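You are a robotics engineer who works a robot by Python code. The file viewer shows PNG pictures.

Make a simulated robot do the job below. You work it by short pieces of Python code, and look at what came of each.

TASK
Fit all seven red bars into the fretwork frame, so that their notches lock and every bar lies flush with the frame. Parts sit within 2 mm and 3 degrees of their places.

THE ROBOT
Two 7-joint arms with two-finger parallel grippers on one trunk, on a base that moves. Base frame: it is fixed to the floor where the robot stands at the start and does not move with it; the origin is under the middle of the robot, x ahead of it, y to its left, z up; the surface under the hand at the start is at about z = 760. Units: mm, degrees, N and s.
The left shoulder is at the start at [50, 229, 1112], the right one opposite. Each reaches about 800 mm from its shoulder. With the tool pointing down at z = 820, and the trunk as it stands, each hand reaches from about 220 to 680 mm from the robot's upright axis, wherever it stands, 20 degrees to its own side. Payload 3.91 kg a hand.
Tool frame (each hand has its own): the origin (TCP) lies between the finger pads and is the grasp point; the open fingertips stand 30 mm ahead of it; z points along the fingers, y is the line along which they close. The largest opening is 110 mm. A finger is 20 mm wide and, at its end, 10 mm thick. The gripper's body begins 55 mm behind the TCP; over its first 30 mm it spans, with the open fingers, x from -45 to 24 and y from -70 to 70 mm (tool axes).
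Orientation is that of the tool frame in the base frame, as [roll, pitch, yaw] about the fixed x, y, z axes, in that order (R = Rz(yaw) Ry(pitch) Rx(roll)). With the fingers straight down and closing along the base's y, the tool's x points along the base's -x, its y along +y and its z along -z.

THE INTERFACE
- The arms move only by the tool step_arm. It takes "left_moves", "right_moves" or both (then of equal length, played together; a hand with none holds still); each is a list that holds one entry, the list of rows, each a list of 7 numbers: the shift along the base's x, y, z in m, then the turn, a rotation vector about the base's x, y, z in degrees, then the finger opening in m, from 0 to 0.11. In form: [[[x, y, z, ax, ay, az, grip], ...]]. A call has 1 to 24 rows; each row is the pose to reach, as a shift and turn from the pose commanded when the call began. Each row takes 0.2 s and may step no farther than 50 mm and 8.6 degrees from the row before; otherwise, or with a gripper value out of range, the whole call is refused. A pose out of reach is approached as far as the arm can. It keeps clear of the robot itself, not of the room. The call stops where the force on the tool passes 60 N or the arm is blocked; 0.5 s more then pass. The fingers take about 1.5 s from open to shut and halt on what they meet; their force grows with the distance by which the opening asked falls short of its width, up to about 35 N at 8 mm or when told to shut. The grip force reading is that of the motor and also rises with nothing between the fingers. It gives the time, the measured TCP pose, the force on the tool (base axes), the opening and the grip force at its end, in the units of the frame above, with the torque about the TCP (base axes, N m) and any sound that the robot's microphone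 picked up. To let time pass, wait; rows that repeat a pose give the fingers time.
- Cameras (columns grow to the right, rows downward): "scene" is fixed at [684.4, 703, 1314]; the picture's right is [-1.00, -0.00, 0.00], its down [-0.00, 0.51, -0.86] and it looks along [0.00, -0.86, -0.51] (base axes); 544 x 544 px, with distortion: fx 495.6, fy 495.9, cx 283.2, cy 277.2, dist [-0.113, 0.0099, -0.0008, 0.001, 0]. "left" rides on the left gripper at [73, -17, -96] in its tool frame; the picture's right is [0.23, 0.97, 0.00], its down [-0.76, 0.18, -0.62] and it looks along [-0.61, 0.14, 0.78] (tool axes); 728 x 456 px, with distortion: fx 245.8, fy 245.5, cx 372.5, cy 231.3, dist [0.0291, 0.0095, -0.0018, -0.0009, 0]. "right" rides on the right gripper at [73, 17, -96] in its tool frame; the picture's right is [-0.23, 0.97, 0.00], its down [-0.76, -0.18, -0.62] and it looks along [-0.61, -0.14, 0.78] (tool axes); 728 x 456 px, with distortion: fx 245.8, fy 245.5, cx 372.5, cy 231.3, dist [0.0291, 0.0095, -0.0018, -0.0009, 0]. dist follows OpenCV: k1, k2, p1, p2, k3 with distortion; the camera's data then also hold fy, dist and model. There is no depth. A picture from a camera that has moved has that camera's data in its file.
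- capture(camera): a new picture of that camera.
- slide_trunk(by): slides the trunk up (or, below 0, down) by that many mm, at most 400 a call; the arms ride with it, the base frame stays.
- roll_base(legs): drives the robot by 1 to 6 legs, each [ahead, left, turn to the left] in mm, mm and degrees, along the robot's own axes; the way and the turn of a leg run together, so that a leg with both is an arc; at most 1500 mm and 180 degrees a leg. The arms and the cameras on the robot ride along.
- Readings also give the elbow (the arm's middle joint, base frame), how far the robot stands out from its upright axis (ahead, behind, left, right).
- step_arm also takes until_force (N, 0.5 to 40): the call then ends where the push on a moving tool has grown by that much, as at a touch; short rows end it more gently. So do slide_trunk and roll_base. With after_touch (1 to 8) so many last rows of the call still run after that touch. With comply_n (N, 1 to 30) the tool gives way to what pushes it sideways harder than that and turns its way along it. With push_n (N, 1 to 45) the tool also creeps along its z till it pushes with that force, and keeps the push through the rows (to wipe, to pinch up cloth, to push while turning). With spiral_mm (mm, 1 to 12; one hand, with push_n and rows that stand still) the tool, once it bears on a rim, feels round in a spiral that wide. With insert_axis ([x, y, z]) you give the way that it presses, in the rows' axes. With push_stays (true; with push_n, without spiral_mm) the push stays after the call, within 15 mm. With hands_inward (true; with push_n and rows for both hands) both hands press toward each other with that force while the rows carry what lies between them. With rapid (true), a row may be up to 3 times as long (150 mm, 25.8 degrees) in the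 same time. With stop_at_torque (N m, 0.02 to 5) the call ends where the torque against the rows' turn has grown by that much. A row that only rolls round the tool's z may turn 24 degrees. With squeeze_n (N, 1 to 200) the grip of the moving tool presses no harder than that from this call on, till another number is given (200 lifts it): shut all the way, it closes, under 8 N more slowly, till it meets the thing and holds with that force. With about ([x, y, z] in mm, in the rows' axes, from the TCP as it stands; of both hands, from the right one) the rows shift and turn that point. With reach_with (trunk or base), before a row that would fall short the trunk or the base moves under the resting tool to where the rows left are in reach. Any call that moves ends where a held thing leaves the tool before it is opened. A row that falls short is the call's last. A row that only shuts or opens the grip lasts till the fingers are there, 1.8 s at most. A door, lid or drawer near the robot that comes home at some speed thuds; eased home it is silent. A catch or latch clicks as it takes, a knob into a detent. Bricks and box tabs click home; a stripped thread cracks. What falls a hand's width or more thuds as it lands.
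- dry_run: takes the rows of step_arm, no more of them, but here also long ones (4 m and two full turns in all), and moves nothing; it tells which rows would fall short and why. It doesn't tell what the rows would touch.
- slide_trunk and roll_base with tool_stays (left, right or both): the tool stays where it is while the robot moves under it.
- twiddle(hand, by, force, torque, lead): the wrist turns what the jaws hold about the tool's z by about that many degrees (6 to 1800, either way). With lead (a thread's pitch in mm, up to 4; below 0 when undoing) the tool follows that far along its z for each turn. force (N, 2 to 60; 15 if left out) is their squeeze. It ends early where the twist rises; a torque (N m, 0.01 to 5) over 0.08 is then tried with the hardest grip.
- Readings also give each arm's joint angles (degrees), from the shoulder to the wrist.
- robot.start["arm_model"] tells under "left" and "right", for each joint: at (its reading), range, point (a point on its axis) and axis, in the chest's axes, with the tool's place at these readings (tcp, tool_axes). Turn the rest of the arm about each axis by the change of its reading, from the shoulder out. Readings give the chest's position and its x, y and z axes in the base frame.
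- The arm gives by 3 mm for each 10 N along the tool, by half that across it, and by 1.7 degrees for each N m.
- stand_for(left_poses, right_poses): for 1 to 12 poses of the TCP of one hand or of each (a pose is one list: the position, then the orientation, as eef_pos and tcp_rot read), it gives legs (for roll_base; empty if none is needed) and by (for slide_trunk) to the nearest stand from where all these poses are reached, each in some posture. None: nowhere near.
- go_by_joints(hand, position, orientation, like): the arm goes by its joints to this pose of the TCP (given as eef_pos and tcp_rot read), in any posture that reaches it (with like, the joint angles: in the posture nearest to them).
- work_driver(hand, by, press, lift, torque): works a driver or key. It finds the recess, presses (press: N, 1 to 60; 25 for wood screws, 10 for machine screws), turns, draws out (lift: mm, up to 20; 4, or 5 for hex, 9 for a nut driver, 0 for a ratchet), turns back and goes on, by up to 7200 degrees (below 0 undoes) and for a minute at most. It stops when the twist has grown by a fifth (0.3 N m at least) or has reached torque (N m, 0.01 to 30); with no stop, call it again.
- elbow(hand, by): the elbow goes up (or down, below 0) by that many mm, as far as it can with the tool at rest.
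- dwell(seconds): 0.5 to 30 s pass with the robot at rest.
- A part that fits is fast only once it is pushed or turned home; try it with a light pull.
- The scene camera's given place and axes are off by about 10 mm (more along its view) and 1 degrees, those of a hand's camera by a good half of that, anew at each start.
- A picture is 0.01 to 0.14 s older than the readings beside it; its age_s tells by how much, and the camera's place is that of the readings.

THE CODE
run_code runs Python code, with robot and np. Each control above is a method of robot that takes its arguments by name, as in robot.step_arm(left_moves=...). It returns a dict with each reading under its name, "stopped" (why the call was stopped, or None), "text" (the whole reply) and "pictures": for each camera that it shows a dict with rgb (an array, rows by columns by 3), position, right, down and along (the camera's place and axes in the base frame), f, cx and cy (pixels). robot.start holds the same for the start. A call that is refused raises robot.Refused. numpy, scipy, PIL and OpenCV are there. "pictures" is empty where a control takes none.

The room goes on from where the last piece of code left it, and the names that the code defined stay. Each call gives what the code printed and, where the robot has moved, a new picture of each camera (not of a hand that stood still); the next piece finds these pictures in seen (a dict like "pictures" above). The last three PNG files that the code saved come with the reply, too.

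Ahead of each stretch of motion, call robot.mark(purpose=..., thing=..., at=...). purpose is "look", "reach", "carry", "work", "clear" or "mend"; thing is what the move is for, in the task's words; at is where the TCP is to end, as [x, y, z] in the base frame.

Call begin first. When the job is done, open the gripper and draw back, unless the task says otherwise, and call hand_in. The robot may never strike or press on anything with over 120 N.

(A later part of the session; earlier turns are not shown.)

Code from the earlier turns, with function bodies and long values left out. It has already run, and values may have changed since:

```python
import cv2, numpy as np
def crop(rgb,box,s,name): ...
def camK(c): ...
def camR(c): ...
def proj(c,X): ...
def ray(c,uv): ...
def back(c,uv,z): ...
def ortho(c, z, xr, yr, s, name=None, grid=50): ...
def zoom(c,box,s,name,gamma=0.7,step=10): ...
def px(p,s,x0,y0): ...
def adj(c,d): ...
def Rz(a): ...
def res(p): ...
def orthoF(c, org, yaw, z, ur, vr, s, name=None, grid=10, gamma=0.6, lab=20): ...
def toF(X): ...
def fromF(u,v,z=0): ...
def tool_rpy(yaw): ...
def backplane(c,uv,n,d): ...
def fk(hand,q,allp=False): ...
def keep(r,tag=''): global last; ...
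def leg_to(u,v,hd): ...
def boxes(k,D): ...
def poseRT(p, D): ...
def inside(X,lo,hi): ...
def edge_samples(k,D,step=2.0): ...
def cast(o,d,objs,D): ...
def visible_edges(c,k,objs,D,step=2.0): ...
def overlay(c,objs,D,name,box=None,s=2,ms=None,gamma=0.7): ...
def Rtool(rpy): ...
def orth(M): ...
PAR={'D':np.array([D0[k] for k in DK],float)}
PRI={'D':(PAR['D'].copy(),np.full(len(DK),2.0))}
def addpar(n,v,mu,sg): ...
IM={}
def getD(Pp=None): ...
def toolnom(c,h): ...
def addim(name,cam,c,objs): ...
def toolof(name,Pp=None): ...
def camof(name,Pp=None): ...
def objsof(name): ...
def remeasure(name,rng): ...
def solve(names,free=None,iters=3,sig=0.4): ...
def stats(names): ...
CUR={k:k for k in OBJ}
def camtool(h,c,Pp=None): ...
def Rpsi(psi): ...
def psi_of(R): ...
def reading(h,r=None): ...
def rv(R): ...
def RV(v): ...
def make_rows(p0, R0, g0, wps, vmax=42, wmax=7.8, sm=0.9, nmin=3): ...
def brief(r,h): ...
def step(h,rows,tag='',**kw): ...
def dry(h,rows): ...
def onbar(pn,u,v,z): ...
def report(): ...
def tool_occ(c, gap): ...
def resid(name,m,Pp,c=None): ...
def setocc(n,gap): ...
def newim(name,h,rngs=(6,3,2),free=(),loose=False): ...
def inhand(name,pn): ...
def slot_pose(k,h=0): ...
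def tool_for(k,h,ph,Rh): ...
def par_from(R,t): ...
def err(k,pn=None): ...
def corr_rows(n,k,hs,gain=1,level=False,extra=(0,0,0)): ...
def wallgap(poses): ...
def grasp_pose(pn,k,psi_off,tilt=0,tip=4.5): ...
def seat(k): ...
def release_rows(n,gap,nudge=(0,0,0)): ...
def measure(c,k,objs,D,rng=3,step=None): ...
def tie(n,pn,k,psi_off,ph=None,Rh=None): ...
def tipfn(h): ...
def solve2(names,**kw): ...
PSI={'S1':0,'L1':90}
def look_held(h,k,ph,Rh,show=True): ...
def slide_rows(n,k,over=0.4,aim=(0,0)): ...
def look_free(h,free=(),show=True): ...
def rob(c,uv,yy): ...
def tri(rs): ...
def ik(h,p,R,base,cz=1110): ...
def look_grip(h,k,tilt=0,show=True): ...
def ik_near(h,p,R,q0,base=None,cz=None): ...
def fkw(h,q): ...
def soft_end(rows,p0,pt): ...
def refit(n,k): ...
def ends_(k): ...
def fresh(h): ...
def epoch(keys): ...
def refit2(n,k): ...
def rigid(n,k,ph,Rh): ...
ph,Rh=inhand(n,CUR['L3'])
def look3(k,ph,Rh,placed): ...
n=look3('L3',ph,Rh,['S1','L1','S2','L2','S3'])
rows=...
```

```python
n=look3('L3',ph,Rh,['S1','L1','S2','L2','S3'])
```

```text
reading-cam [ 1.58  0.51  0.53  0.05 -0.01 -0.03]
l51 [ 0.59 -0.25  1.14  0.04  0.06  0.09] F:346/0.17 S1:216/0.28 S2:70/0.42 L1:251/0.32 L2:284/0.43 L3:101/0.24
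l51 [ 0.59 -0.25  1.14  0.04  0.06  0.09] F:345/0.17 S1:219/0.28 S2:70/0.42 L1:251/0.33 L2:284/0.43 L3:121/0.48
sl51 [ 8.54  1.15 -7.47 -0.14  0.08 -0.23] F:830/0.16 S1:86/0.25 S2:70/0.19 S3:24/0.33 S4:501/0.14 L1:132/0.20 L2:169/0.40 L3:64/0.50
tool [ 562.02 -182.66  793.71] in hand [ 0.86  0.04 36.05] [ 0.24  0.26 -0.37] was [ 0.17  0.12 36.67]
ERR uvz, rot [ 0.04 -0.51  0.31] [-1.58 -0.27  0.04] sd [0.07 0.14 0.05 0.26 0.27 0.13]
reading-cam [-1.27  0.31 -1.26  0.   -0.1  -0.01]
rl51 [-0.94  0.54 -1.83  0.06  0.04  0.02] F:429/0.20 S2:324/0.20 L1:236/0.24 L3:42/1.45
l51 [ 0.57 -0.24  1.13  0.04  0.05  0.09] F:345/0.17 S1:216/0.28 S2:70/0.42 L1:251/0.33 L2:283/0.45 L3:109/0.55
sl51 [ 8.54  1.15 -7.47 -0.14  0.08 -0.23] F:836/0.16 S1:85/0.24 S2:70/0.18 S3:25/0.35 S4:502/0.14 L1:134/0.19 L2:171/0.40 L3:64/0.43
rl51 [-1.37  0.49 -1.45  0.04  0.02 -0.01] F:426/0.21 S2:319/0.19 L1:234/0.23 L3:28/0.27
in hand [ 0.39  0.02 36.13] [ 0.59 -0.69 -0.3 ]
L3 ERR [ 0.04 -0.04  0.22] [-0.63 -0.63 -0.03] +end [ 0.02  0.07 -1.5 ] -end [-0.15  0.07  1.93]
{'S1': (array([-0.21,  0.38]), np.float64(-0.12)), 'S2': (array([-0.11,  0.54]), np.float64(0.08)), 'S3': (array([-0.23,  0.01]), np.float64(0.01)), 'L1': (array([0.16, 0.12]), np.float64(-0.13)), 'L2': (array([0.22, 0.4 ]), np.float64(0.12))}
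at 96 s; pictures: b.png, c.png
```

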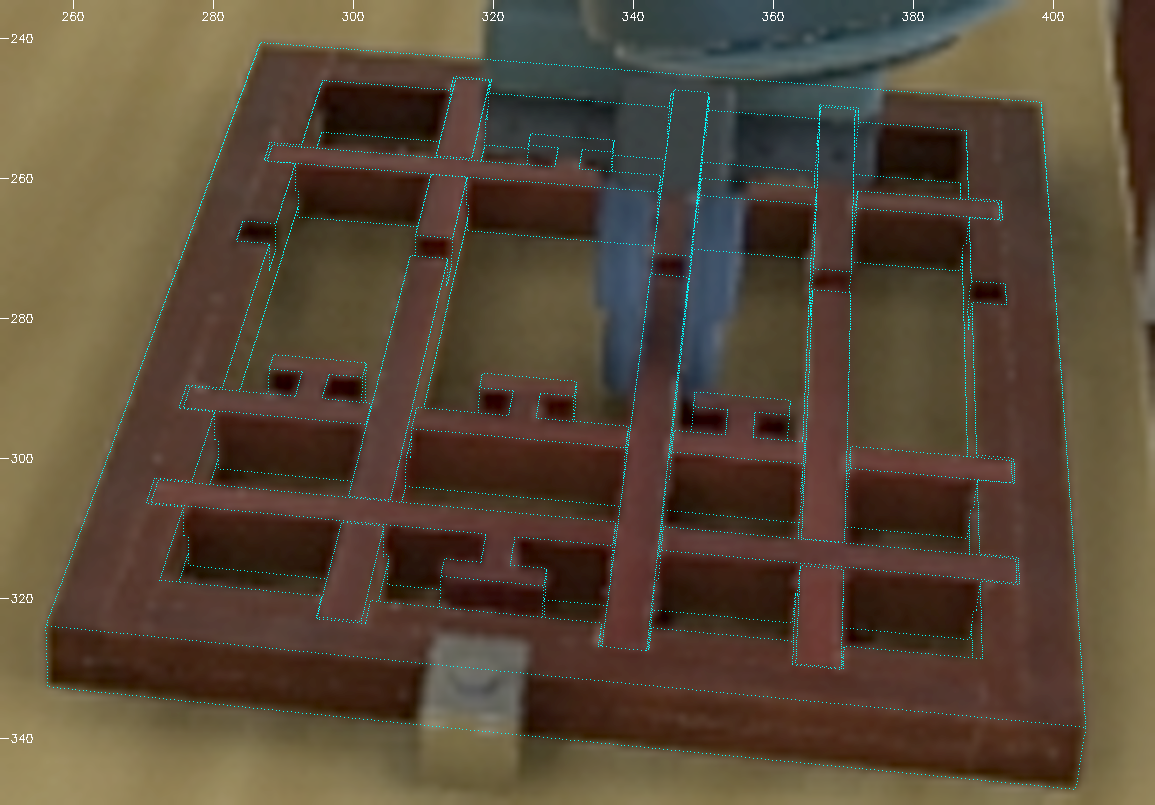

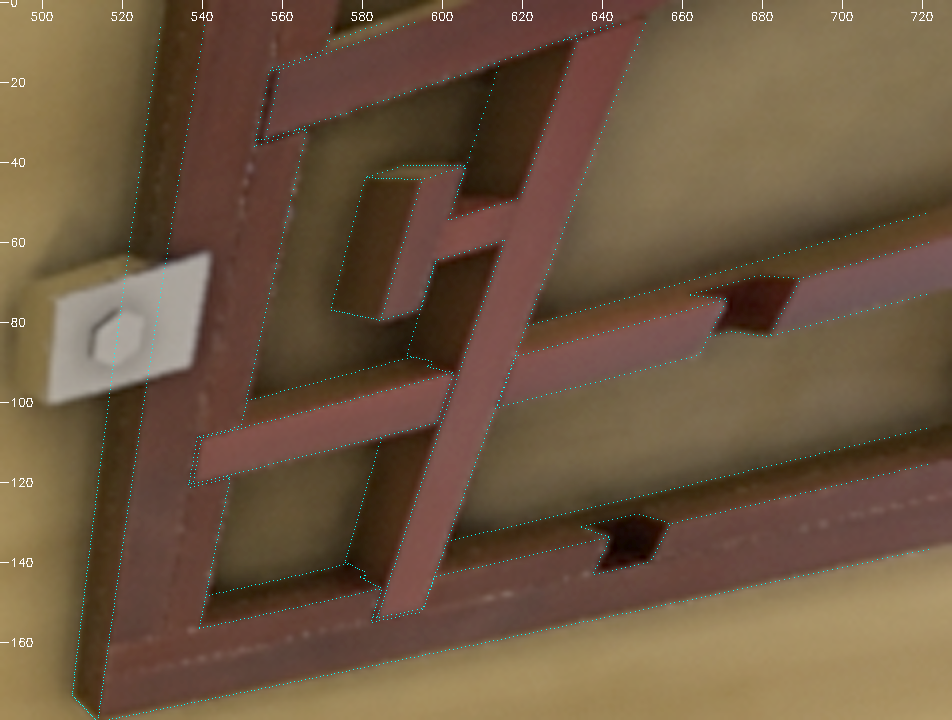

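```python
def toFn(X): R,t=poseRT(PAR['F'],getD()); return (np.asarray(X)-t)@R
for z in (760,790,820,850): print(z,toFn(back(camof('s0'),[(210,480),(400,503)],z)).round().tolist(),toFn(back(camof('l30'),[(54,90),(80,240)],z)).round().tolist())
pg,Rg=grasp_pose('S4','S4',0,0,5.5); print(toFn(pg))
p0,R0=toolof(n); r1,d=release_rows(n,25,(0,0,2.8)); hov=pg-55*Rg[:,2]
r2,poses=make_rows(p0,R0,25,[(p0+[0,0,60],R0,25),(hov,Rg,54),(pg-8*Rg[:,2],Rg,52)],sm=0.55); r2=soft_end(r2,p0,pg)
print(len(r2),r2[-1]); dry('left',r2)
```

```text
760 [[125.0, 506.0, 3.0], [-119.0, 501.0, 3.0]] [[95.0, 552.0, 3.0], [-90.0, 554.0, 3.0]]
790 [[116.0, 527.0, 33.0], [-115.0, 523.0, 33.0]] [[116.0, 527.0, 33.0], [-45.0, 530.0, 33.0]]
820 [[107.0, 549.0, 63.0], [-110.0, 544.0, 63.0]] [[137.0, 503.0, 63.0], [-1.0, 505.0, 63.0]]
850 [[98.0, 570.0, 93.0], [-106.0, 566.0, 93.0]] [[158.0, 478.0, 93.0], [43.0, 480.0, 93.0]]
[101.52 430.82  35.59]
17 [0.18846805452189994, 0.4035591010058, -0.0008208704990333899, 1.1967239576196833, 0.8430988041621298, 86.91880835240818, 0.051999999999999984]
every row is in reach
at 96 s; pictures: scene
```

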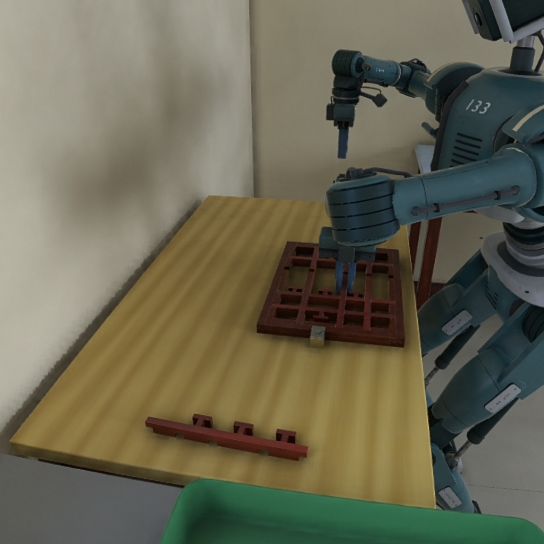

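```python
robot.mark(purpose='clear',thing='red bar 6 (long, three notches down)',at=p0.tolist())
r=step('left',r1,'relL3'); ALL6=['S1','L1','S2','L2','S3','L3']; epoch(ALL6)
robot.mark(purpose='reach',thing='red bar 7 (short, all notches down)',at=pg.tolist())
p0,R0=reading('left')
r2,poses=make_rows(p0,R0,25,[(p0+[0,0,60],R0,25),(hov,Rg,54),(pg-8*Rg[:,2],Rg,52)],sm=0.55); r2=soft_end(r2,p0,pg)
r=step('left',r2,'toS4'); print(pg)
if r['stopped'] is None and np.linalg.norm(reading('left')[0]-pg)<4.5 and np.linalg.norm(r['left_contact_force'])<4:
    r=step('left',[[0,0,0,0,0,0,0.0]],'gripS4')
```

```text
t 96.4 stopped None | pos [561.4, -181.1, 791.5] rot [-179.9, -0.8, -100.2] F [0.2, -0.3, -0.6] M [-0.01, 0.0, 0.04] gap 25.0 0.1 q [83.4, 15.8, -107.5, 113.7, -103.9, 74.3, -0.9] elb [589.8, 109.7, 1061.9] base [248.2, -192.7, 1.6] chest z 1102.8
  > left joints allow a turn about the tool's z of: [170.0, -190.0]
  > stops so far: 1
t 100.2 stopped None | pos [750.5, 221.1, 796.1] rot [179.7, 0.0, -13.3] F [0.3, -1.3, 0.4] M [-0.01, 0.0, 0.01] gap 53.4 0.0 q [83.4, 55.7, -102.2, 74.1, -88.4, 71.9, 3.7] elb [475.2, 287.4, 1076.0] base [248.2, -192.7, 1.6] chest z 1102.9
  > left joints allow a turn about the tool's z of: [170.0, -160.0]
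  > stops so far: 1
[750.46 220.9  792.88]
t 101.2 stopped None | pos [750.0, 221.1, 796.1] rot [179.7, -0.1, -13.3] F [0.1, -0.3, 1.5] M [-0.02, -0.04, -0.01] gap 32.9 35.3 q [83.4, 55.8, -102.2, 74.3, -88.5, 71.9, 3.8] elb [472.4, 286.7, 1075.8] base [248.2, -192.7, 1.6] chest z 1102.9
  > left joints allow a turn about the tool's z of: [170.0, -160.0]
  > stops so far: 1
at 101 s; pictures: scene, left
```

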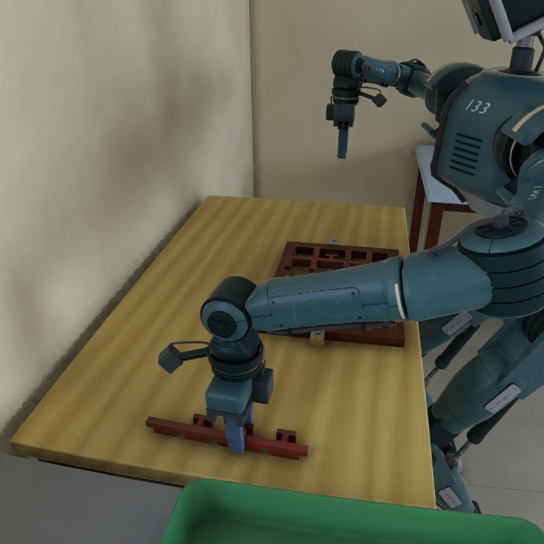

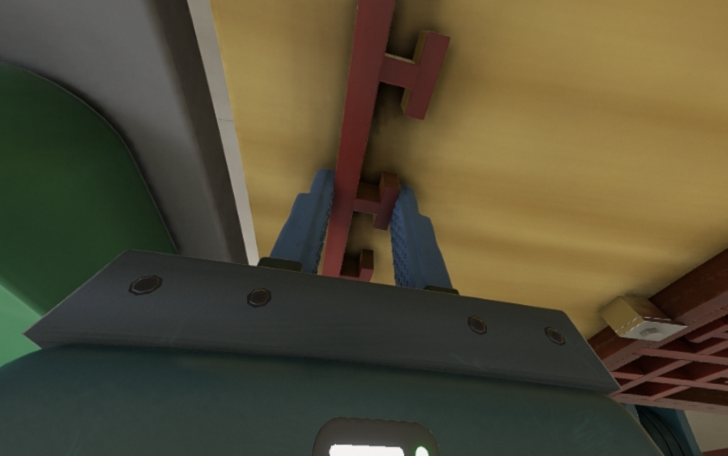

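```python
n,ph,Rh=look_grip('left','S4',show=False)
p0,R0=toolof(n); pt,Rt=tool_for('S4',28,ph,Rh)
_,poses=make_rows(p0,R0,0,[(p0+[0,0,60],R0,0),(pt+[8,45,30],R0,0),(pt,R0,0)],vmax=30,sm=0.6,nmin=24); print(len(poses))
tot=(psi_of(Rt)-psi_of(R0))%360-360; w=np.r_[0.1,0.6,np.ones(20),0.6,0.2]; s=np.cumsum(w)/w.sum(); print(tot,tot/w.sum())
ln=rv(Rt@(Rz(tot)@R0).T)
rows=[[*map(float,(p-p0)/1000),*map(float,rv(RV(ln*x)@Rz(tot*x))),0.0] for (p,_),x in zip(poses,s)]
print([(toFn(p).round().tolist(),round(tot*(1-x))) for (p,_),x in zip(poses,s)])
d=robot.dry_run(left_moves=[rows])['text']; print(d)
if 'every row' in d and len(poses)==24:
    robot.mark(purpose='carry',thing='red bar 7 (short, all notches down)',at=tool_for('S4',0,ph,Rh)[0].tolist())
    r=step('left',rows,'carryS4')
```

```text
reading-cam [ 1.14  1.15  0.69 -0.09  0.11  0.06]
l52 [ 1.55  0.44 -0.32 -0.07  0.04  0.1 ] F:158/0.18 S1:109/0.18 S3:189/0.28 S4:287/0.21 L2:158/0.19 L3:132/0.21
l52 [ 1.54  0.39 -0.32 -0.07  0.04  0.1 ] F:159/0.18 S1:109/0.18 S3:189/0.28 S4:294/0.18 L2:159/0.19 L3:132/0.19
sl52 [ 8.54  1.15 -7.47 -0.14  0.08 -0.23] F:554/0.14 S2:42/0.16 S4:419/0.17 L1:44/0.26 L2:40/0.26 L3:58/0.52
tool [750.41 220.34 795.1 ] in hand [ 20.39 -10.97  37.73] [ 0.16 -0.17 -0.22]
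24
-176.70264478764756 -8.218727664541747
[([102.0, 430.0, 47.0], -176), ([102.0, 430.0, 64.0], -171), ([101.0, 427.0, 85.0], -163), ([98.0, 413.0, 96.0], -155), ([94.0, 391.0, 98.0], -146), ([89.0, 368.0, 97.0], -138), ([85.0, 344.0, 97.0], -130), ([80.0, 320.0, 97.0], -122), ([76.0, 296.0, 97.0], -113), ([71.0, 273.0, 97.0], -105), ([66.0, 249.0, 97.0], -97), ([62.0, 225.0, 97.0], -89), ([57.0, 201.0, 97.0], -81), ([52.0, 177.0, 97.0], -72), ([48.0, 154.0, 96.0], -64), ([43.0, 130.0, 96.0], -56), ([39.0, 106.0, 96.0], -48), ([34.0, 82.0, 96.0], -39), ([29.0, 59.0, 96.0], -31), ([25.0, 35.0, 95.0], -23), ([22.0, 12.0, 91.0], -15), ([21.0, -9.0, 80.0], -7), ([21.0, -24.0, 71.0], -2), ([21.0, -31.0, 66.0], 0)]
every row is in reach
t 106.5 stopped None | pos [594.5, -220.9, 821.8] rot [179.8, -0.1, 170.3] F [-0.6, 0.0, -0.4] M [0.01, -0.01, -0.01] gap 32.9 35.6 q [86.3, 8.8, -103.4, 103.6, -96.9, 77.4, -95.3] elb [599.0, 71.7, 1079.5] base [248.2, -192.7, 1.6] chest z 1103.5
  > left joints allow a turn about the tool's z of: [70.0, -270.0]
  > stops so far: 1
at 106 s; pictures: scene, left
```

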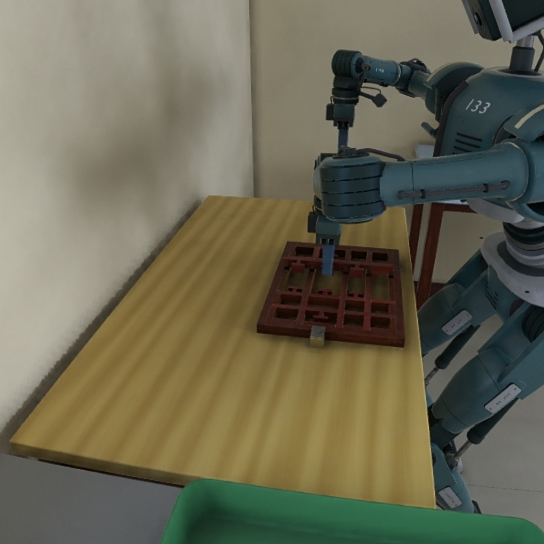

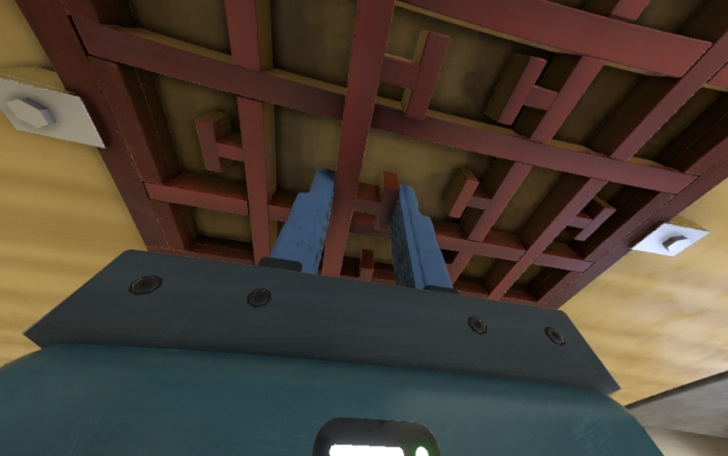

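```python
n=look3('S4',ph,Rh,ALL6); overlay(camof(n),objsof(n),getD(),'a.png',(0,0,728,340),2);
```

```text
reading-cam [ 0.87 -0.42 -0.76  0.17 -0.13  0.16]
l53 [ 1.12 -0.46 -1.57  0.02 -0.13  0.03] F:249/0.41 S1:250/0.19 S2:205/0.47 S3:281/0.39 S4:377/0.46 L1:286/0.31 L2:80/1.74 L3:397/0.73
l53 [ 0.91 -0.58 -1.41  0.07  0.01  0.09] F:256/0.23 S1:263/0.19 S2:204/0.90 S3:288/0.54 S4:379/0.49 L1:284/0.54 L2:95/0.62 L3:402/0.48
sl53 [ 8.54  1.15 -7.47 -0.14  0.08 -0.23] F:923/0.16 S1:77/0.21 S3:22/0.36 S4:69/0.21 L1:81/0.26 L2:160/0.29 L3:162/0.46
tool [ 594.54 -221.06  821.15] in hand [ 20.33 -11.03  37.62] [ 0.07 -0.23 -0.31] was [ 20.39 -10.97  37.73]
ERR uvz, rot [ 2.17 -0.2  26.21] [ 0.01 -0.01  0.28] sd [0.05 0.08 0.04 0.15 0.25 0.1 ]
reading-cam [-1.23  0.32 -1.23  0.05  0.07 -0.02]
rl53 [-1.14  0.72 -1.72  0.03  0.04 -0.03] F:329/0.22 S2:282/0.19 S4:279/0.24 L1:149/0.18 L3:26/0.39
l53 [ 0.7  -0.61 -1.37  0.08 -0.05  0.09] F:262/0.16 S1:274/0.18 S2:205/0.27 S3:277/0.11 S4:376/0.50 L1:277/0.26 L2:183/0.50 L3:429/0.41
sl53 [ 8.54  1.15 -7.47 -0.14  0.08 -0.23] F:921/0.16 S1:77/0.19 S3:23/0.27 S4:73/0.19 L1:87/0.14 L2:147/0.31 L3:170/0.47
rl53 [-1.47  0.42 -1.5   0.02 -0.   -0.01] F:329/0.23 S2:280/0.20 S4:277/0.19 L1:149/0.18 L3:14/0.32
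in hand [ 20.37 -11.05  37.53] [ 0.1  -0.13 -0.32]
S4 ERR [ 1.96 -0.26 26.31] [0.01 0.03 0.29] +end [ 1.97  0.32 26.25] -end [ 1.97 -0.84 26.37]
{'S1': (array([-0.4 ,  0.38]), np.float64(-0.03)), 'S2': (array([-0.22,  0.21]), np.float64(0.05)), 'S3': (array([-0.32,  0.36]), np.float64(0.03)), 'L1': (array([-0.07, -0.16]), np.float64(-0.04)), 'L2': (array([0.44, 0.54]), np.float64(0.29)), 'L3': (array([-0.22,  0.56]), np.float64(-0.08))}
at 106 s; pictures: b.png, c.png, a.png
```

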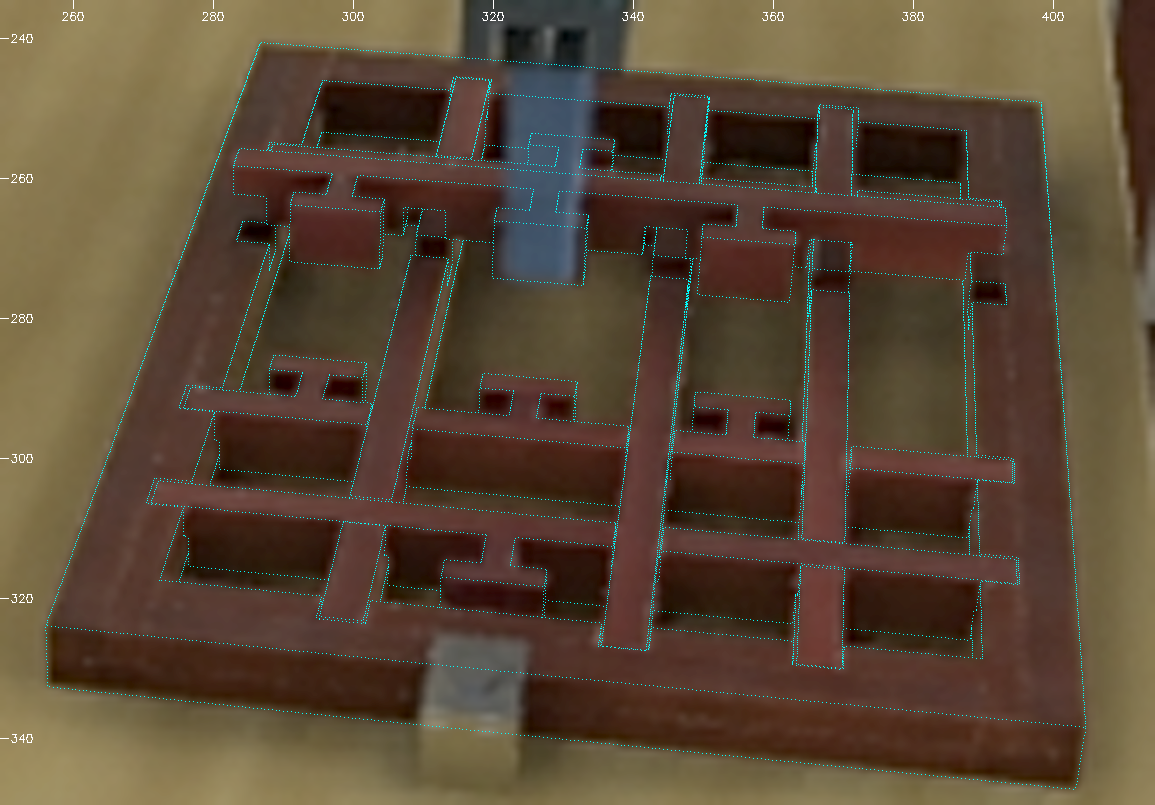

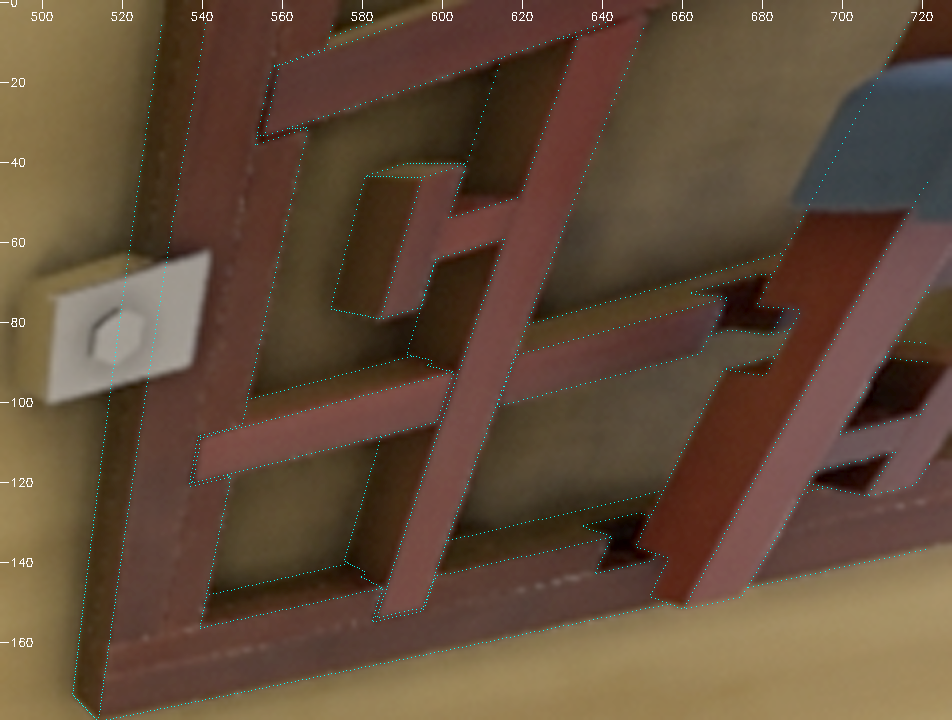

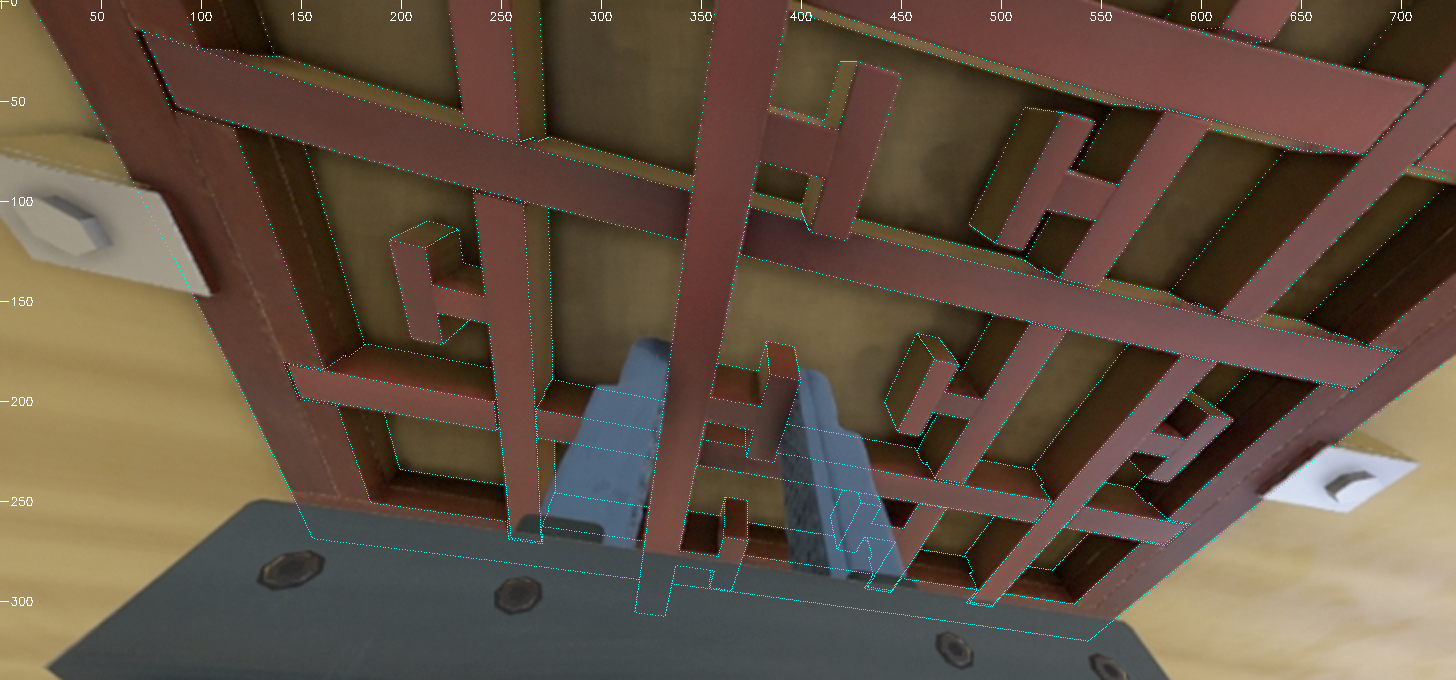

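```python
ph,Rh=inhand(n,CUR['S4'])
rows=corr_rows(n,'S4',[24,22.5],gain=1,extra=(0.1,0.2,0.02))
r=step('left',rows,'lowS4',until_force=5)
```

```text
t 107.2 stopped None | pos [591.6, -220.4, 819.0] rot [179.9, -0.2, 169.8] F [-0.6, -0.6, -0.6] M [0.0, 0.0, -0.01] gap 32.9 34.8 q [85.9, 8.7, -103.9, 103.9, -97.4, 77.1, -95.3] elb [600.3, 71.0, 1079.2] base [248.2, -192.7, 1.6] chest z 1103.5
  > left joints allow a turn about the tool's z of: [70.0, -270.0]
  > stops so far: 1
at 107 s; pictures: scene, left
```

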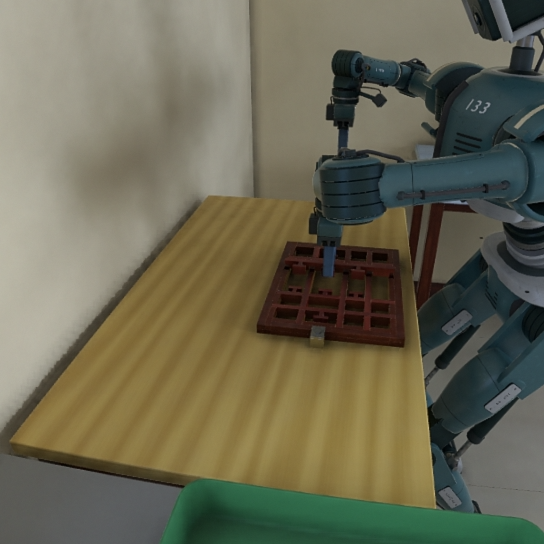

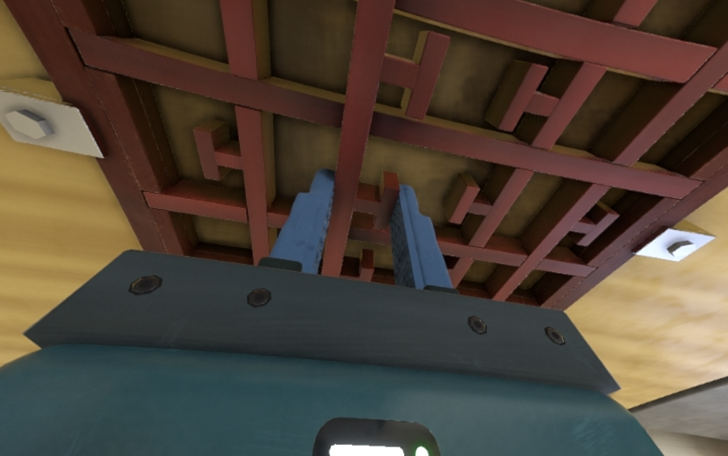

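```python
n=look3('S4',ph,Rh,ALL6)
import os
for f_ in ('b.png','c.png'): os.remove(f_)
```

```text
reading-cam [-0.14 -0.38  2.08  0.11  0.04 -0.03]
l54 [-0.21 -0.94  0.34  0.07  0.02 -0.05] F:259/0.19 S1:281/0.22 S2:217/0.24 S3:249/0.14 S4:345/0.46 L1:276/0.30 L2:188/0.51 L3:455/0.44
l54 [-0.21 -0.95  0.34  0.07  0.02 -0.05] F:262/0.19 S1:279/0.22 S2:214/0.24 S3:249/0.14 S4:355/0.44 L1:282/0.31 L2:188/0.51 L3:467/0.43
sl54 [ 8.54  1.15 -7.47 -0.14  0.08 -0.23] F:908/0.15 S1:70/0.22 S3:24/0.30 S4:45/0.24 L1:63/0.14 L2:147/0.35 L3:154/0.41
tool [ 591.53 -220.97  817.27] in hand [ 20.34 -10.99  37.56] [-0.22 -0.15 -0.32] was [ 20.37 -11.05  37.53]
ERR uvz, rot [-0.88 -0.42 22.37] [ 0.3   0.02 -0.16] sd [0.04 0.06 0.04 0.13 0.19 0.1 ]
reading-cam [-1.3   0.33 -1.21  0.04  0.06 -0.  ]
rl54 [-1.53  0.23 -1.56  0.06 -0.   -0.01] F:335/0.23 S2:257/0.25 S4:285/0.16 L1:149/0.22 L3:19/0.29
l54 [-0.22 -0.9   0.36  0.05  0.04 -0.03] F:249/0.16 S1:279/0.21 S2:213/0.23 S3:250/0.13 S4:363/0.57 L1:290/0.28 L2:183/0.50 L3:467/0.39
sl54 [ 8.54  1.15 -7.47 -0.14  0.08 -0.23] F:907/0.15 S1:72/0.22 S3:24/0.31 S4:47/0.23 L1:66/0.14 L2:141/0.37 L3:156/0.39
rl54 [-1.44  0.24 -1.45  0.06  0.02  0.  ] F:339/0.21 S2:259/0.22 S4:287/0.16 L1:146/0.27 L3:23/0.29
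in hand [ 20.36 -11.03  37.51] [ 0.08 -0.1  -0.27]
S4 ERR [-0.92 -0.42 22.45] [-0.03  0.09 -0.18] +end [-0.91 -0.78 22.29] -end [-0.91 -0.06 22.62]
{'S1': (array([-0.47,  0.42]), np.float64(-0.01)), 'S2': (array([-0.24,  0.24]), np.float64(0.06)), 'S3': (array([-0.42,  0.39]), np.float64(0.01)), 'L1': (array([-0.1 ,  0.15]), np.float64(-0.03)), 'L2': (array([0.4, 0. ]), np.float64(0.29)), 'L3': (array([-0.27,  0.43]), np.float64(-0.05))}
at 107 s; pictures: none, as the robot has not moved
```

```python
rows=corr_rows(n,'S4',[20.5,17,14,13],gain=0.65,extra=(0.05,0.15,0.0))
r=step('left',rows,'low2S4',until_force=5)
```

```text
t 108.3 stopped None | pos [592.1, -219.8, 810.0] rot [179.9, -0.2, 169.8] F [-0.8, 0.0, -0.4] M [0.03, -0.04, -0.02] gap 32.9 35.1 q [85.1, 8.7, -104.7, 103.3, -98.4, 76.3, -95.4] elb [599.6, 72.6, 1071.9] base [248.2, -192.7, 1.6] chest z 1103.5
  > left joints allow a turn about the tool's z of: [70.0, -280.0]
  > stops so far: 1
at 108 s; pictures: scene, left
```

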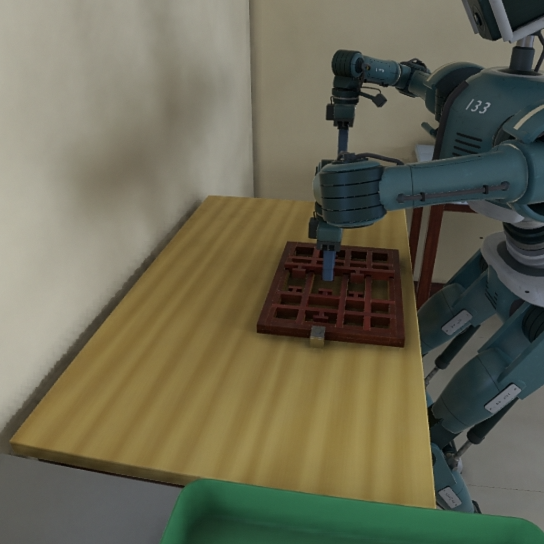

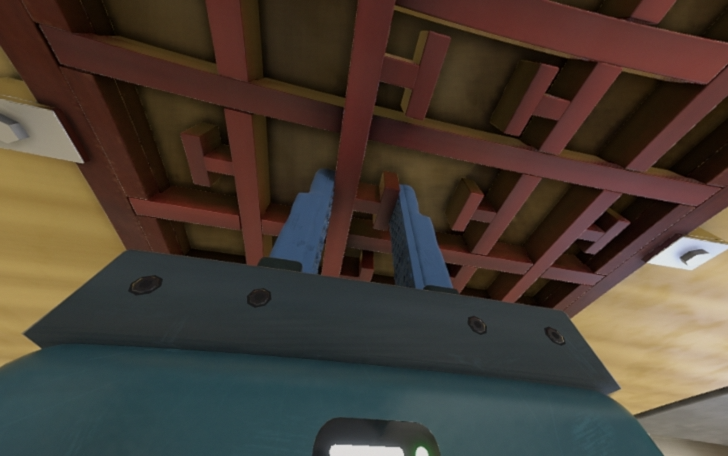

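```python
n=look3('S4',ph,Rh,ALL6)
for f_ in ('b.png','c.png'): os.remove(f_)
```

```text
reading-cam [0.13 0.43 0.16 0.07 0.05 0.04]
l55 [ 0.11  0.12 -1.6   0.04  0.01  0.06] F:240/0.26 S1:278/0.19 S2:249/0.25 S3:230/0.16 S4:327/0.57 L1:306/0.31 L2:156/0.38 L3:468/0.41
l55 [ 0.09  0.12 -1.6   0.04 -0.    0.07] F:240/0.26 S1:288/0.19 S2:249/0.22 S3:230/0.15 S4:325/0.64 L1:307/0.30 L2:187/0.51 L3:473/0.40
sl55 [ 8.54  1.15 -7.47 -0.14  0.08 -0.23] F:886/0.16 S1:69/0.25 S2:6/0.16 S3:24/0.30 S4:30/0.22 L1:61/0.11 L2:135/0.33 L3:145/0.48
tool [ 592.05 -220.11  808.24] in hand [ 20.45 -10.98  37.29] [-0.02  0.11 -0.28] was [ 20.37 -11.05  37.53]
ERR uvz, rot [-0.59  0.52 13.61] [ 0.11  0.25 -0.15] sd [0.04 0.05 0.03 0.13 0.16 0.11]
reading-cam [-1.31  0.33 -1.22  0.05  0.06 -0.01]
rl55 [-1.42  0.03 -1.37  0.09  0.02  0.04] F:341/0.22 S2:238/0.33 S4:266/0.15 L1:133/0.23 L3:24/0.35
l55 [ 0.14  0.08 -1.59  0.04  0.02  0.05] F:236/0.25 S1:288/0.21 S2:250/0.21 S3:232/0.14 S4:327/0.62 L1:306/0.31 L2:188/0.47 L3:482/0.37
sl55 [ 8.54  1.15 -7.47 -0.14  0.08 -0.23] F:885/0.16 S1:68/0.22 S2:6/0.14 S3:24/0.26 S4:32/0.22 L1:62/0.12 L2:136/0.31 L3:147/0.52
rl55 [-1.45  0.24 -1.36  0.06  0.04  0.  ] F:340/0.24 S2:237/0.30 S4:268/0.14 L1:129/0.21 L3:22/0.34
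in hand [ 20.47 -11.01  37.29] [ 0.06  0.17 -0.26]
S4 ERR [-0.56  0.47 13.62] [ 0.03  0.33 -0.19] +end [-0.51  0.09 12.97] -end [-0.51  0.84 14.28]
{'S1': (array([-0.37,  0.41]), np.float64(-0.04)), 'S2': (array([-0.24,  0.24]), np.float64(0.01)), 'S3': (array([-0.31,  0.43]), np.float64(-0.01)), 'L1': (array([-0.06, -0.08]), np.float64(-0.06)), 'L2': (array([0.45, 0.24]), np.float64(0.25)), 'L3': (array([-0.21,  0.34]), np.float64(-0.07))}
at 108 s; pictures: none, as the robot has not moved
```

```python
rows=[]
for u_,v_,h_ in ((-0.1,0.25,11.5),(0.15,0.1,9.5),(0.3,-0.05,8.3),(0.2,0,6),(0.15,0.1,3),(0.15,0.1,0),(0.15,0.1,-2.5)): rows+=corr_rows(n,'S4',[h_],extra=(u_,v_,-0.06))
r=step('left',rows,'inS4',until_force=13)
```

```text
t 110.0 stopped None | pos [592.3, -219.4, 795.5] rot [179.9, 0.5, 170.2] F [-2.5, 1.0, 6.2] M [-0.09, -0.23, 0.03] gap 32.9 34.8 q [83.8, 8.3, -105.9, 102.6, -100.5, 75.2, -94.6] elb [597.6, 70.3, 1062.8] base [248.2, -192.7, 1.6] chest z 1105.4
  > left joints allow a turn about the tool's z of: [70.0, -290.0]
  > stops so far: 1
at 110 s; pictures: scene, left
```

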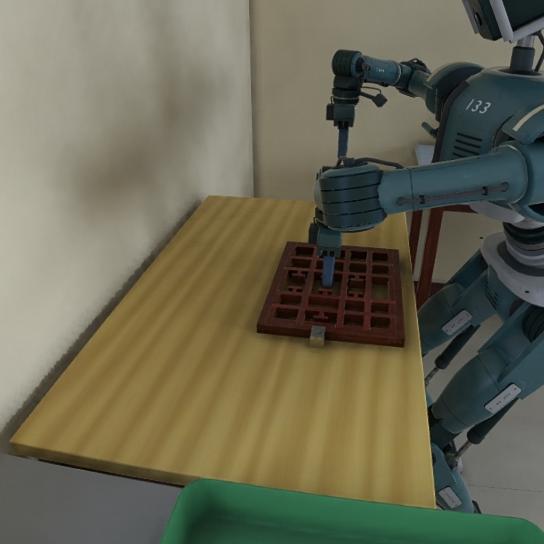

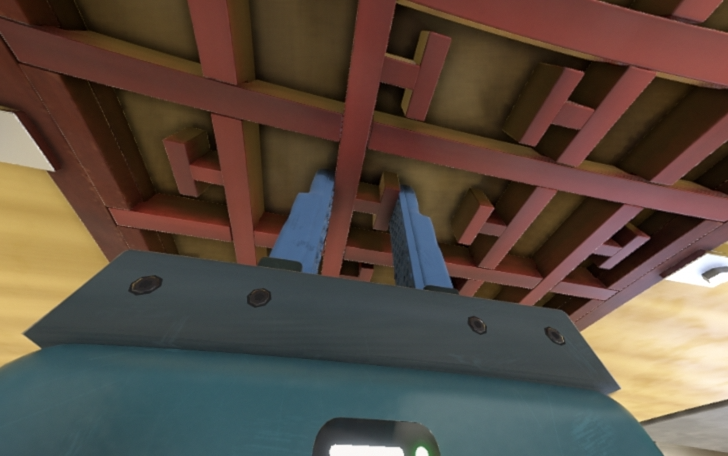

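```python
n=look3('S4',ph,Rh,ALL6)
```

```text
reading-cam [-0.52  2.22 -0.42  0.13 -0.1  -0.03]
l56 [-0.45  0.99 -1.06  0.05 -0.23 -0.01] F:140/0.28 S1:311/0.28 S2:236/0.47 S3:192/0.19 S4:144/0.36 L1:296/0.44 L2:154/0.74 L3:503/0.68
l56 [-0.46  0.91 -1.04  0.08 -0.19  0.03] F:147/0.25 S1:317/0.29 S2:262/0.45 S3:197/0.17 S4:201/0.43 L1:304/0.39 L2:166/1.01 L3:520/0.65
sl56 [ 8.54  1.15 -7.47 -0.14  0.08 -0.23] F:870/0.16 S1:72/0.19 S2:8/0.24 S3:25/0.29 S4:34/0.25 L1:74/0.20 L2:152/0.36 L3:165/0.38
tool [ 592.36 -220.71  794.88] in hand [ 20.53 -10.87  37.53] [ 0.31  0.39 -0.08] was [ 20.37 -11.05  37.53]
ERR uvz, rot [ 0.3  -0.07 -0.26] [-0.23 -0.2   0.09] sd [0.07 0.12 0.05 0.16 0.36 0.15]
reading-cam [-1.27  0.33 -1.26  0.01 -0.09 -0.11]
rl56 [-1.98  0.39 -1.19  0.01 -0.05 -0.03] F:369/0.25 S2:244/0.30 S4:190/0.12 L1:180/0.25 L3:17/1.17
l56 [-0.33  1.07 -0.93  0.04 -0.08  0.08] F:144/0.19 S1:306/0.28 S2:267/0.26 S3:196/0.13 S4:188/0.39 L1:301/0.36 L2:165/0.34 L3:520/0.28
sl56 [ 8.54  1.15 -7.47 -0.14  0.08 -0.23] F:880/0.16 S1:71/0.18 S2:13/0.22 S3:27/0.35 S4:30/0.12 L1:74/0.19 L2:161/0.28 L3:160/0.34
rl56 [-1.45  0.34 -1.26  0.05  0.04 -0.01] F:376/0.22 S2:243/0.28 S4:188/0.11 L1:184/0.30 L3:23/0.37
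in hand [ 20.57 -10.84  37.49] [ 0.21  0.49 -0.08]
S4 ERR [ 0.31  0.08 -0.06] [-0.18 -0.01  0.14] +end [ 0.31  0.39 -0.05] -end [ 0.31 -0.16 -0.08]
{'S1': (array([-0.29,  0.58]), np.float64(0.01)), 'S2': (array([-0.16,  0.5 ]), np.float64(-0.12)), 'S3': (array([-0.21,  0.56]), np.float64(0.0)), 'L1': (array([ 0.01, -0.22]), np.float64(-0.02)), 'L2': (array([0.31, 0.72]), np.float64(0.15)), 'L3': (array([0.02, 0.24]), np.float64(-0.01))}
at 110 s; pictures: b.png, c.png
```

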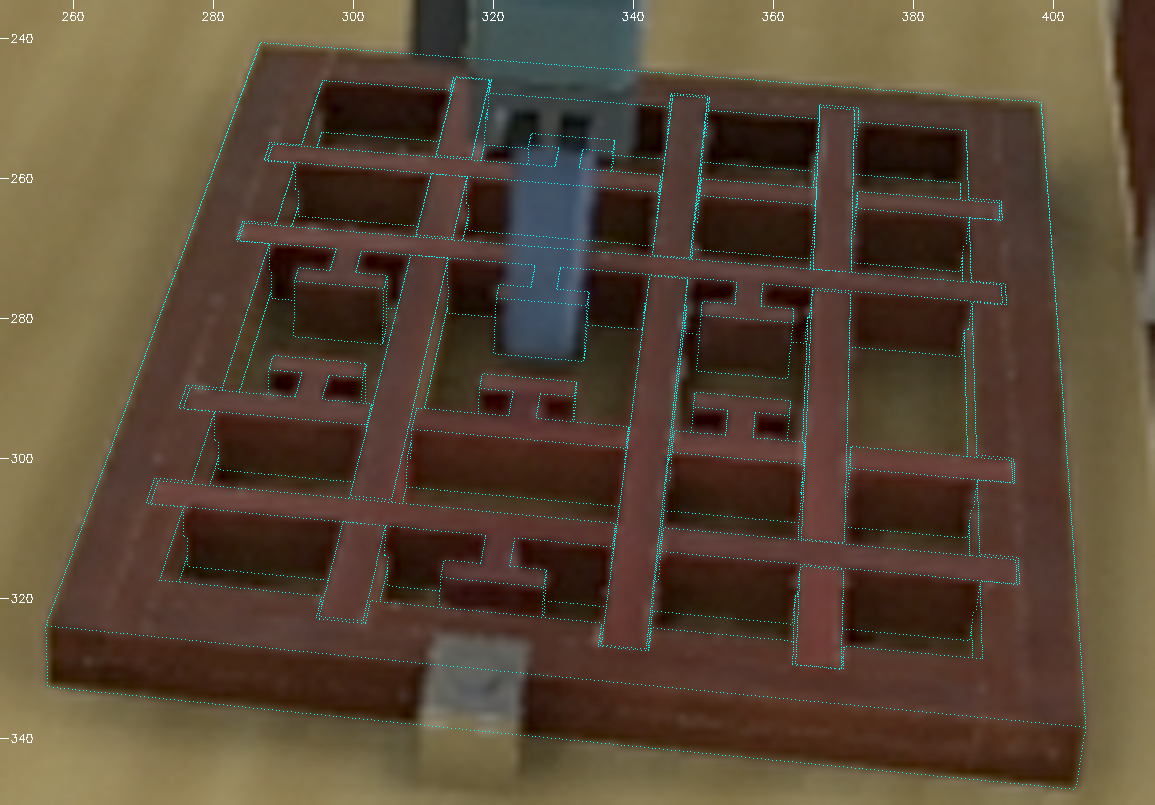

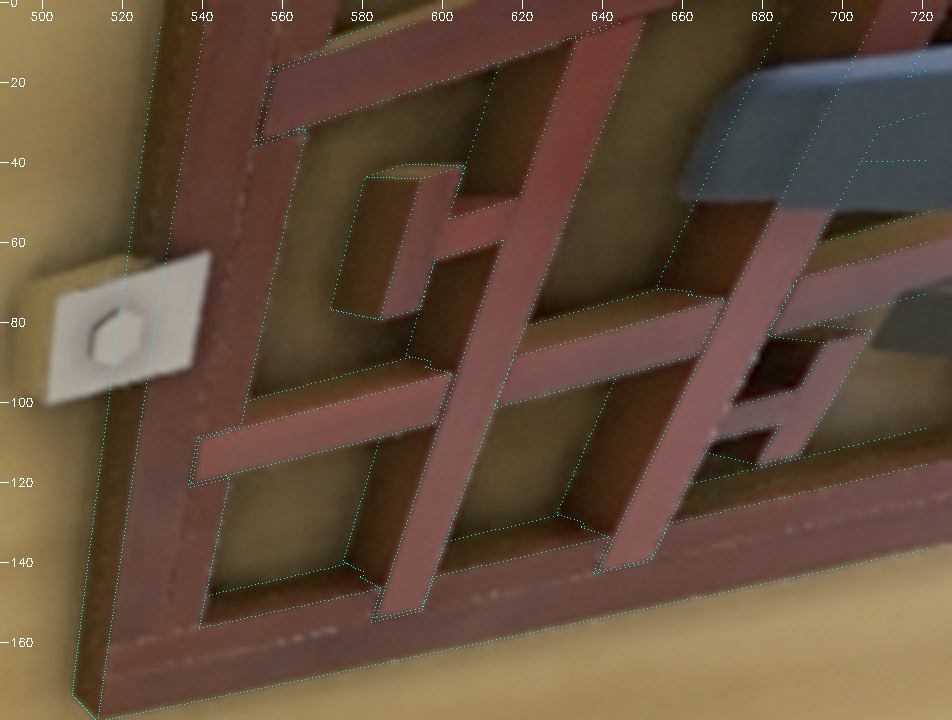

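```python
p0,R0=toolof(n); r1,d=release_rows(n,48,(-0.4,0.1,1.5)); park=onbar('F',-45,70,240)
r2,_=make_rows(p0,R0,48,[(p0+[0,0,70],R0,48),(park,R0,60)],sm=0.6)
dd=robot.dry_run(left_moves=[r2])['text']; print(dd)
if 'every row' in dd:
    robot.mark(purpose='clear',thing='red bar 7 (short, all notches down)',at=park.tolist())
    r=step('left',r1+r2,'relS4')
```

```text
every row is in reach
t 112.6 stopped None | pos [546.5, -109.9, 995.1] rot [180.0, 0.1, 170.3] F [0.4, 1.0, -0.6] M [0.01, -0.01, 0.02] gap 59.2 0.1 q [104.2, 32.0, -86.6, 127.5, -73.8, 91.3, -95.2] elb [552.1, 188.4, 1175.6] base [248.2, -192.7, 1.6] chest z 1105.1
  > left joints allow a turn about the tool's z of: [80.0, -320.0]
  > stops so far: 1
at 113 s; pictures: scene, left
```

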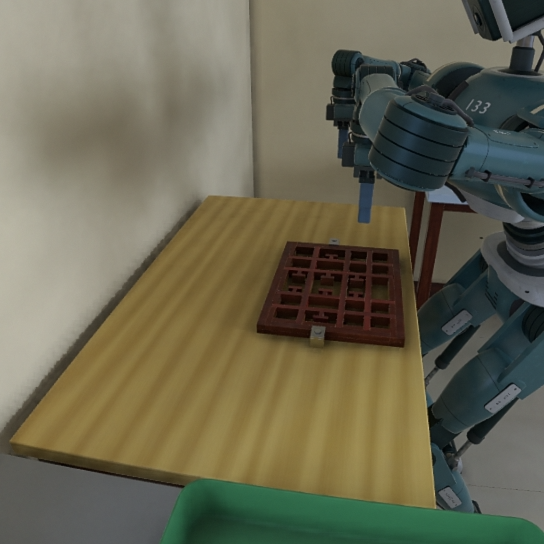

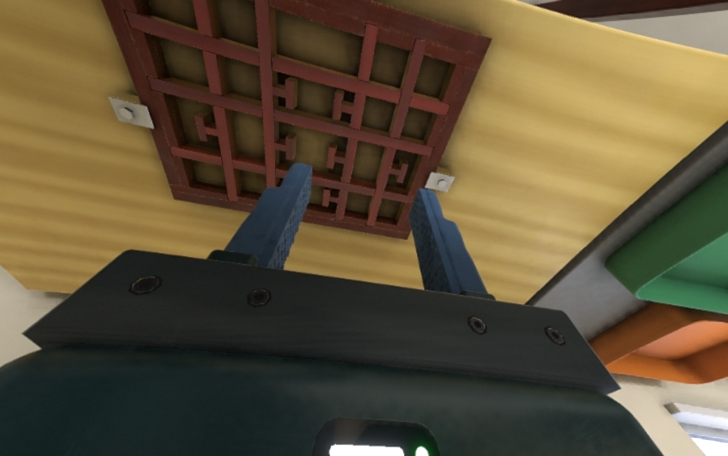

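```python
fresh('left'); fresh('right'); ALL=ALL6+['S4']; epoch(ALL)
for k in ALL: PRI[CUR[k]]=(PRI[CUR[k]][0],np.array([3,3,1,3,1,1.]))
newim('lend','left',rngs=(3,2,2)); newim('rend','right',rngs=(3,2,2)); addim('send','scene',seen['scene'],CUR); names=['lend','rend','send']
for i in range(3):
    for q in names: remeasure(q,2)
    solve2(names,free=['c_lend','c_rend']+[CUR[k] for k in ALL])
stats(names)
for k in ALL: ends_(k)
zoom(seen['left'],(20,0,560,280),2.5,'a.png',step=50); zoom(seen['scene'],(250,230,415,355),7,'b.png'); zoom(seen['right'],(480,0,728,190),4,'c.png',step=20);
```

```text
reading-cam [-0.07  1.38  1.16 -0.03 -0.15  0.12]
lend [-0.36  0.96  0.77 -0.04 -0.04  0.15] F:696/0.19 S1:236/0.29 S2:298/0.20 S3:169/0.28 S4:313/0.29 L1:295/0.16 L2:168/0.94 L3:415/0.25
reading-cam [-1.3   0.34 -1.32  0.12 -0.05  0.01]
rend [-1.55  0.08 -1.19  0.07  0.03 -0.01] F:402/0.26 S2:311/0.28 S4:274/0.12 L1:208/0.24 L3:19/0.48
lend [-0.46  0.58  0.92  0.03 -0.04  0.15] F:697/0.17 S1:244/0.29 S2:306/0.17 S3:208/0.20 S4:315/0.23 L1:315/0.17 L2:154/0.58 L3:428/0.18
rend [-1.48  0.08 -1.35  0.1  -0.    0.03] F:401/0.24 S2:326/0.17 S4:274/0.11 L1:188/0.16 L3:43/0.73
send [ 8.54  1.15 -7.47 -0.14  0.08 -0.23] F:947/0.16 S1:63/0.19 S2:19/0.29 S3:28/0.34 S4:51/0.30 L1:73/0.22 L2:171/0.25 L3:151/0.34
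S1 ERR [-0.35  0.5  -0.09] [-0.01  0.    0.07] +end [-0.35  0.63 -0.1 ] -end [-0.35  0.36 -0.09]
L1 ERR [ 0.43 -0.01 -0.68] [ 0.08 -0.62 -0.02] +end [ 0.38 -0.03 -0.45] -end [ 0.26 -0.03 -0.91]
S2 ERR [-0.08  0.49  0.19] [ 0.25 -0.07  0.  ] +end [-0.09  0.45  0.32] -end [-0.09  0.43  0.06]
L2 ERR [ 0.1  -0.03 -0.12] [-0.05  0.08  0.02] +end [ 0.06 -0.03 -0.26] -end [ 0.18 -0.03  0.02]
S3 ERR [-0.61  0.2   0.64] [-0.85  0.24 -0.01] +end [-0.57  0.32  0.16] -end [-0.57  0.38  1.12]
L3 ERR [0.07 0.05 0.04] [ 0.13 -0.09  0.09] +end [-0.18  0.03  0.38] -end [ 0.29  0.03 -0.3 ]
S4 ERR [ 0.28 -0.12  0.26] [-0.09 -0.01  0.2 ] +end [0.27 0.3  0.29] -end [ 0.27 -0.5   0.23]
at 113 s; pictures: a.png, b.png, c.png
```

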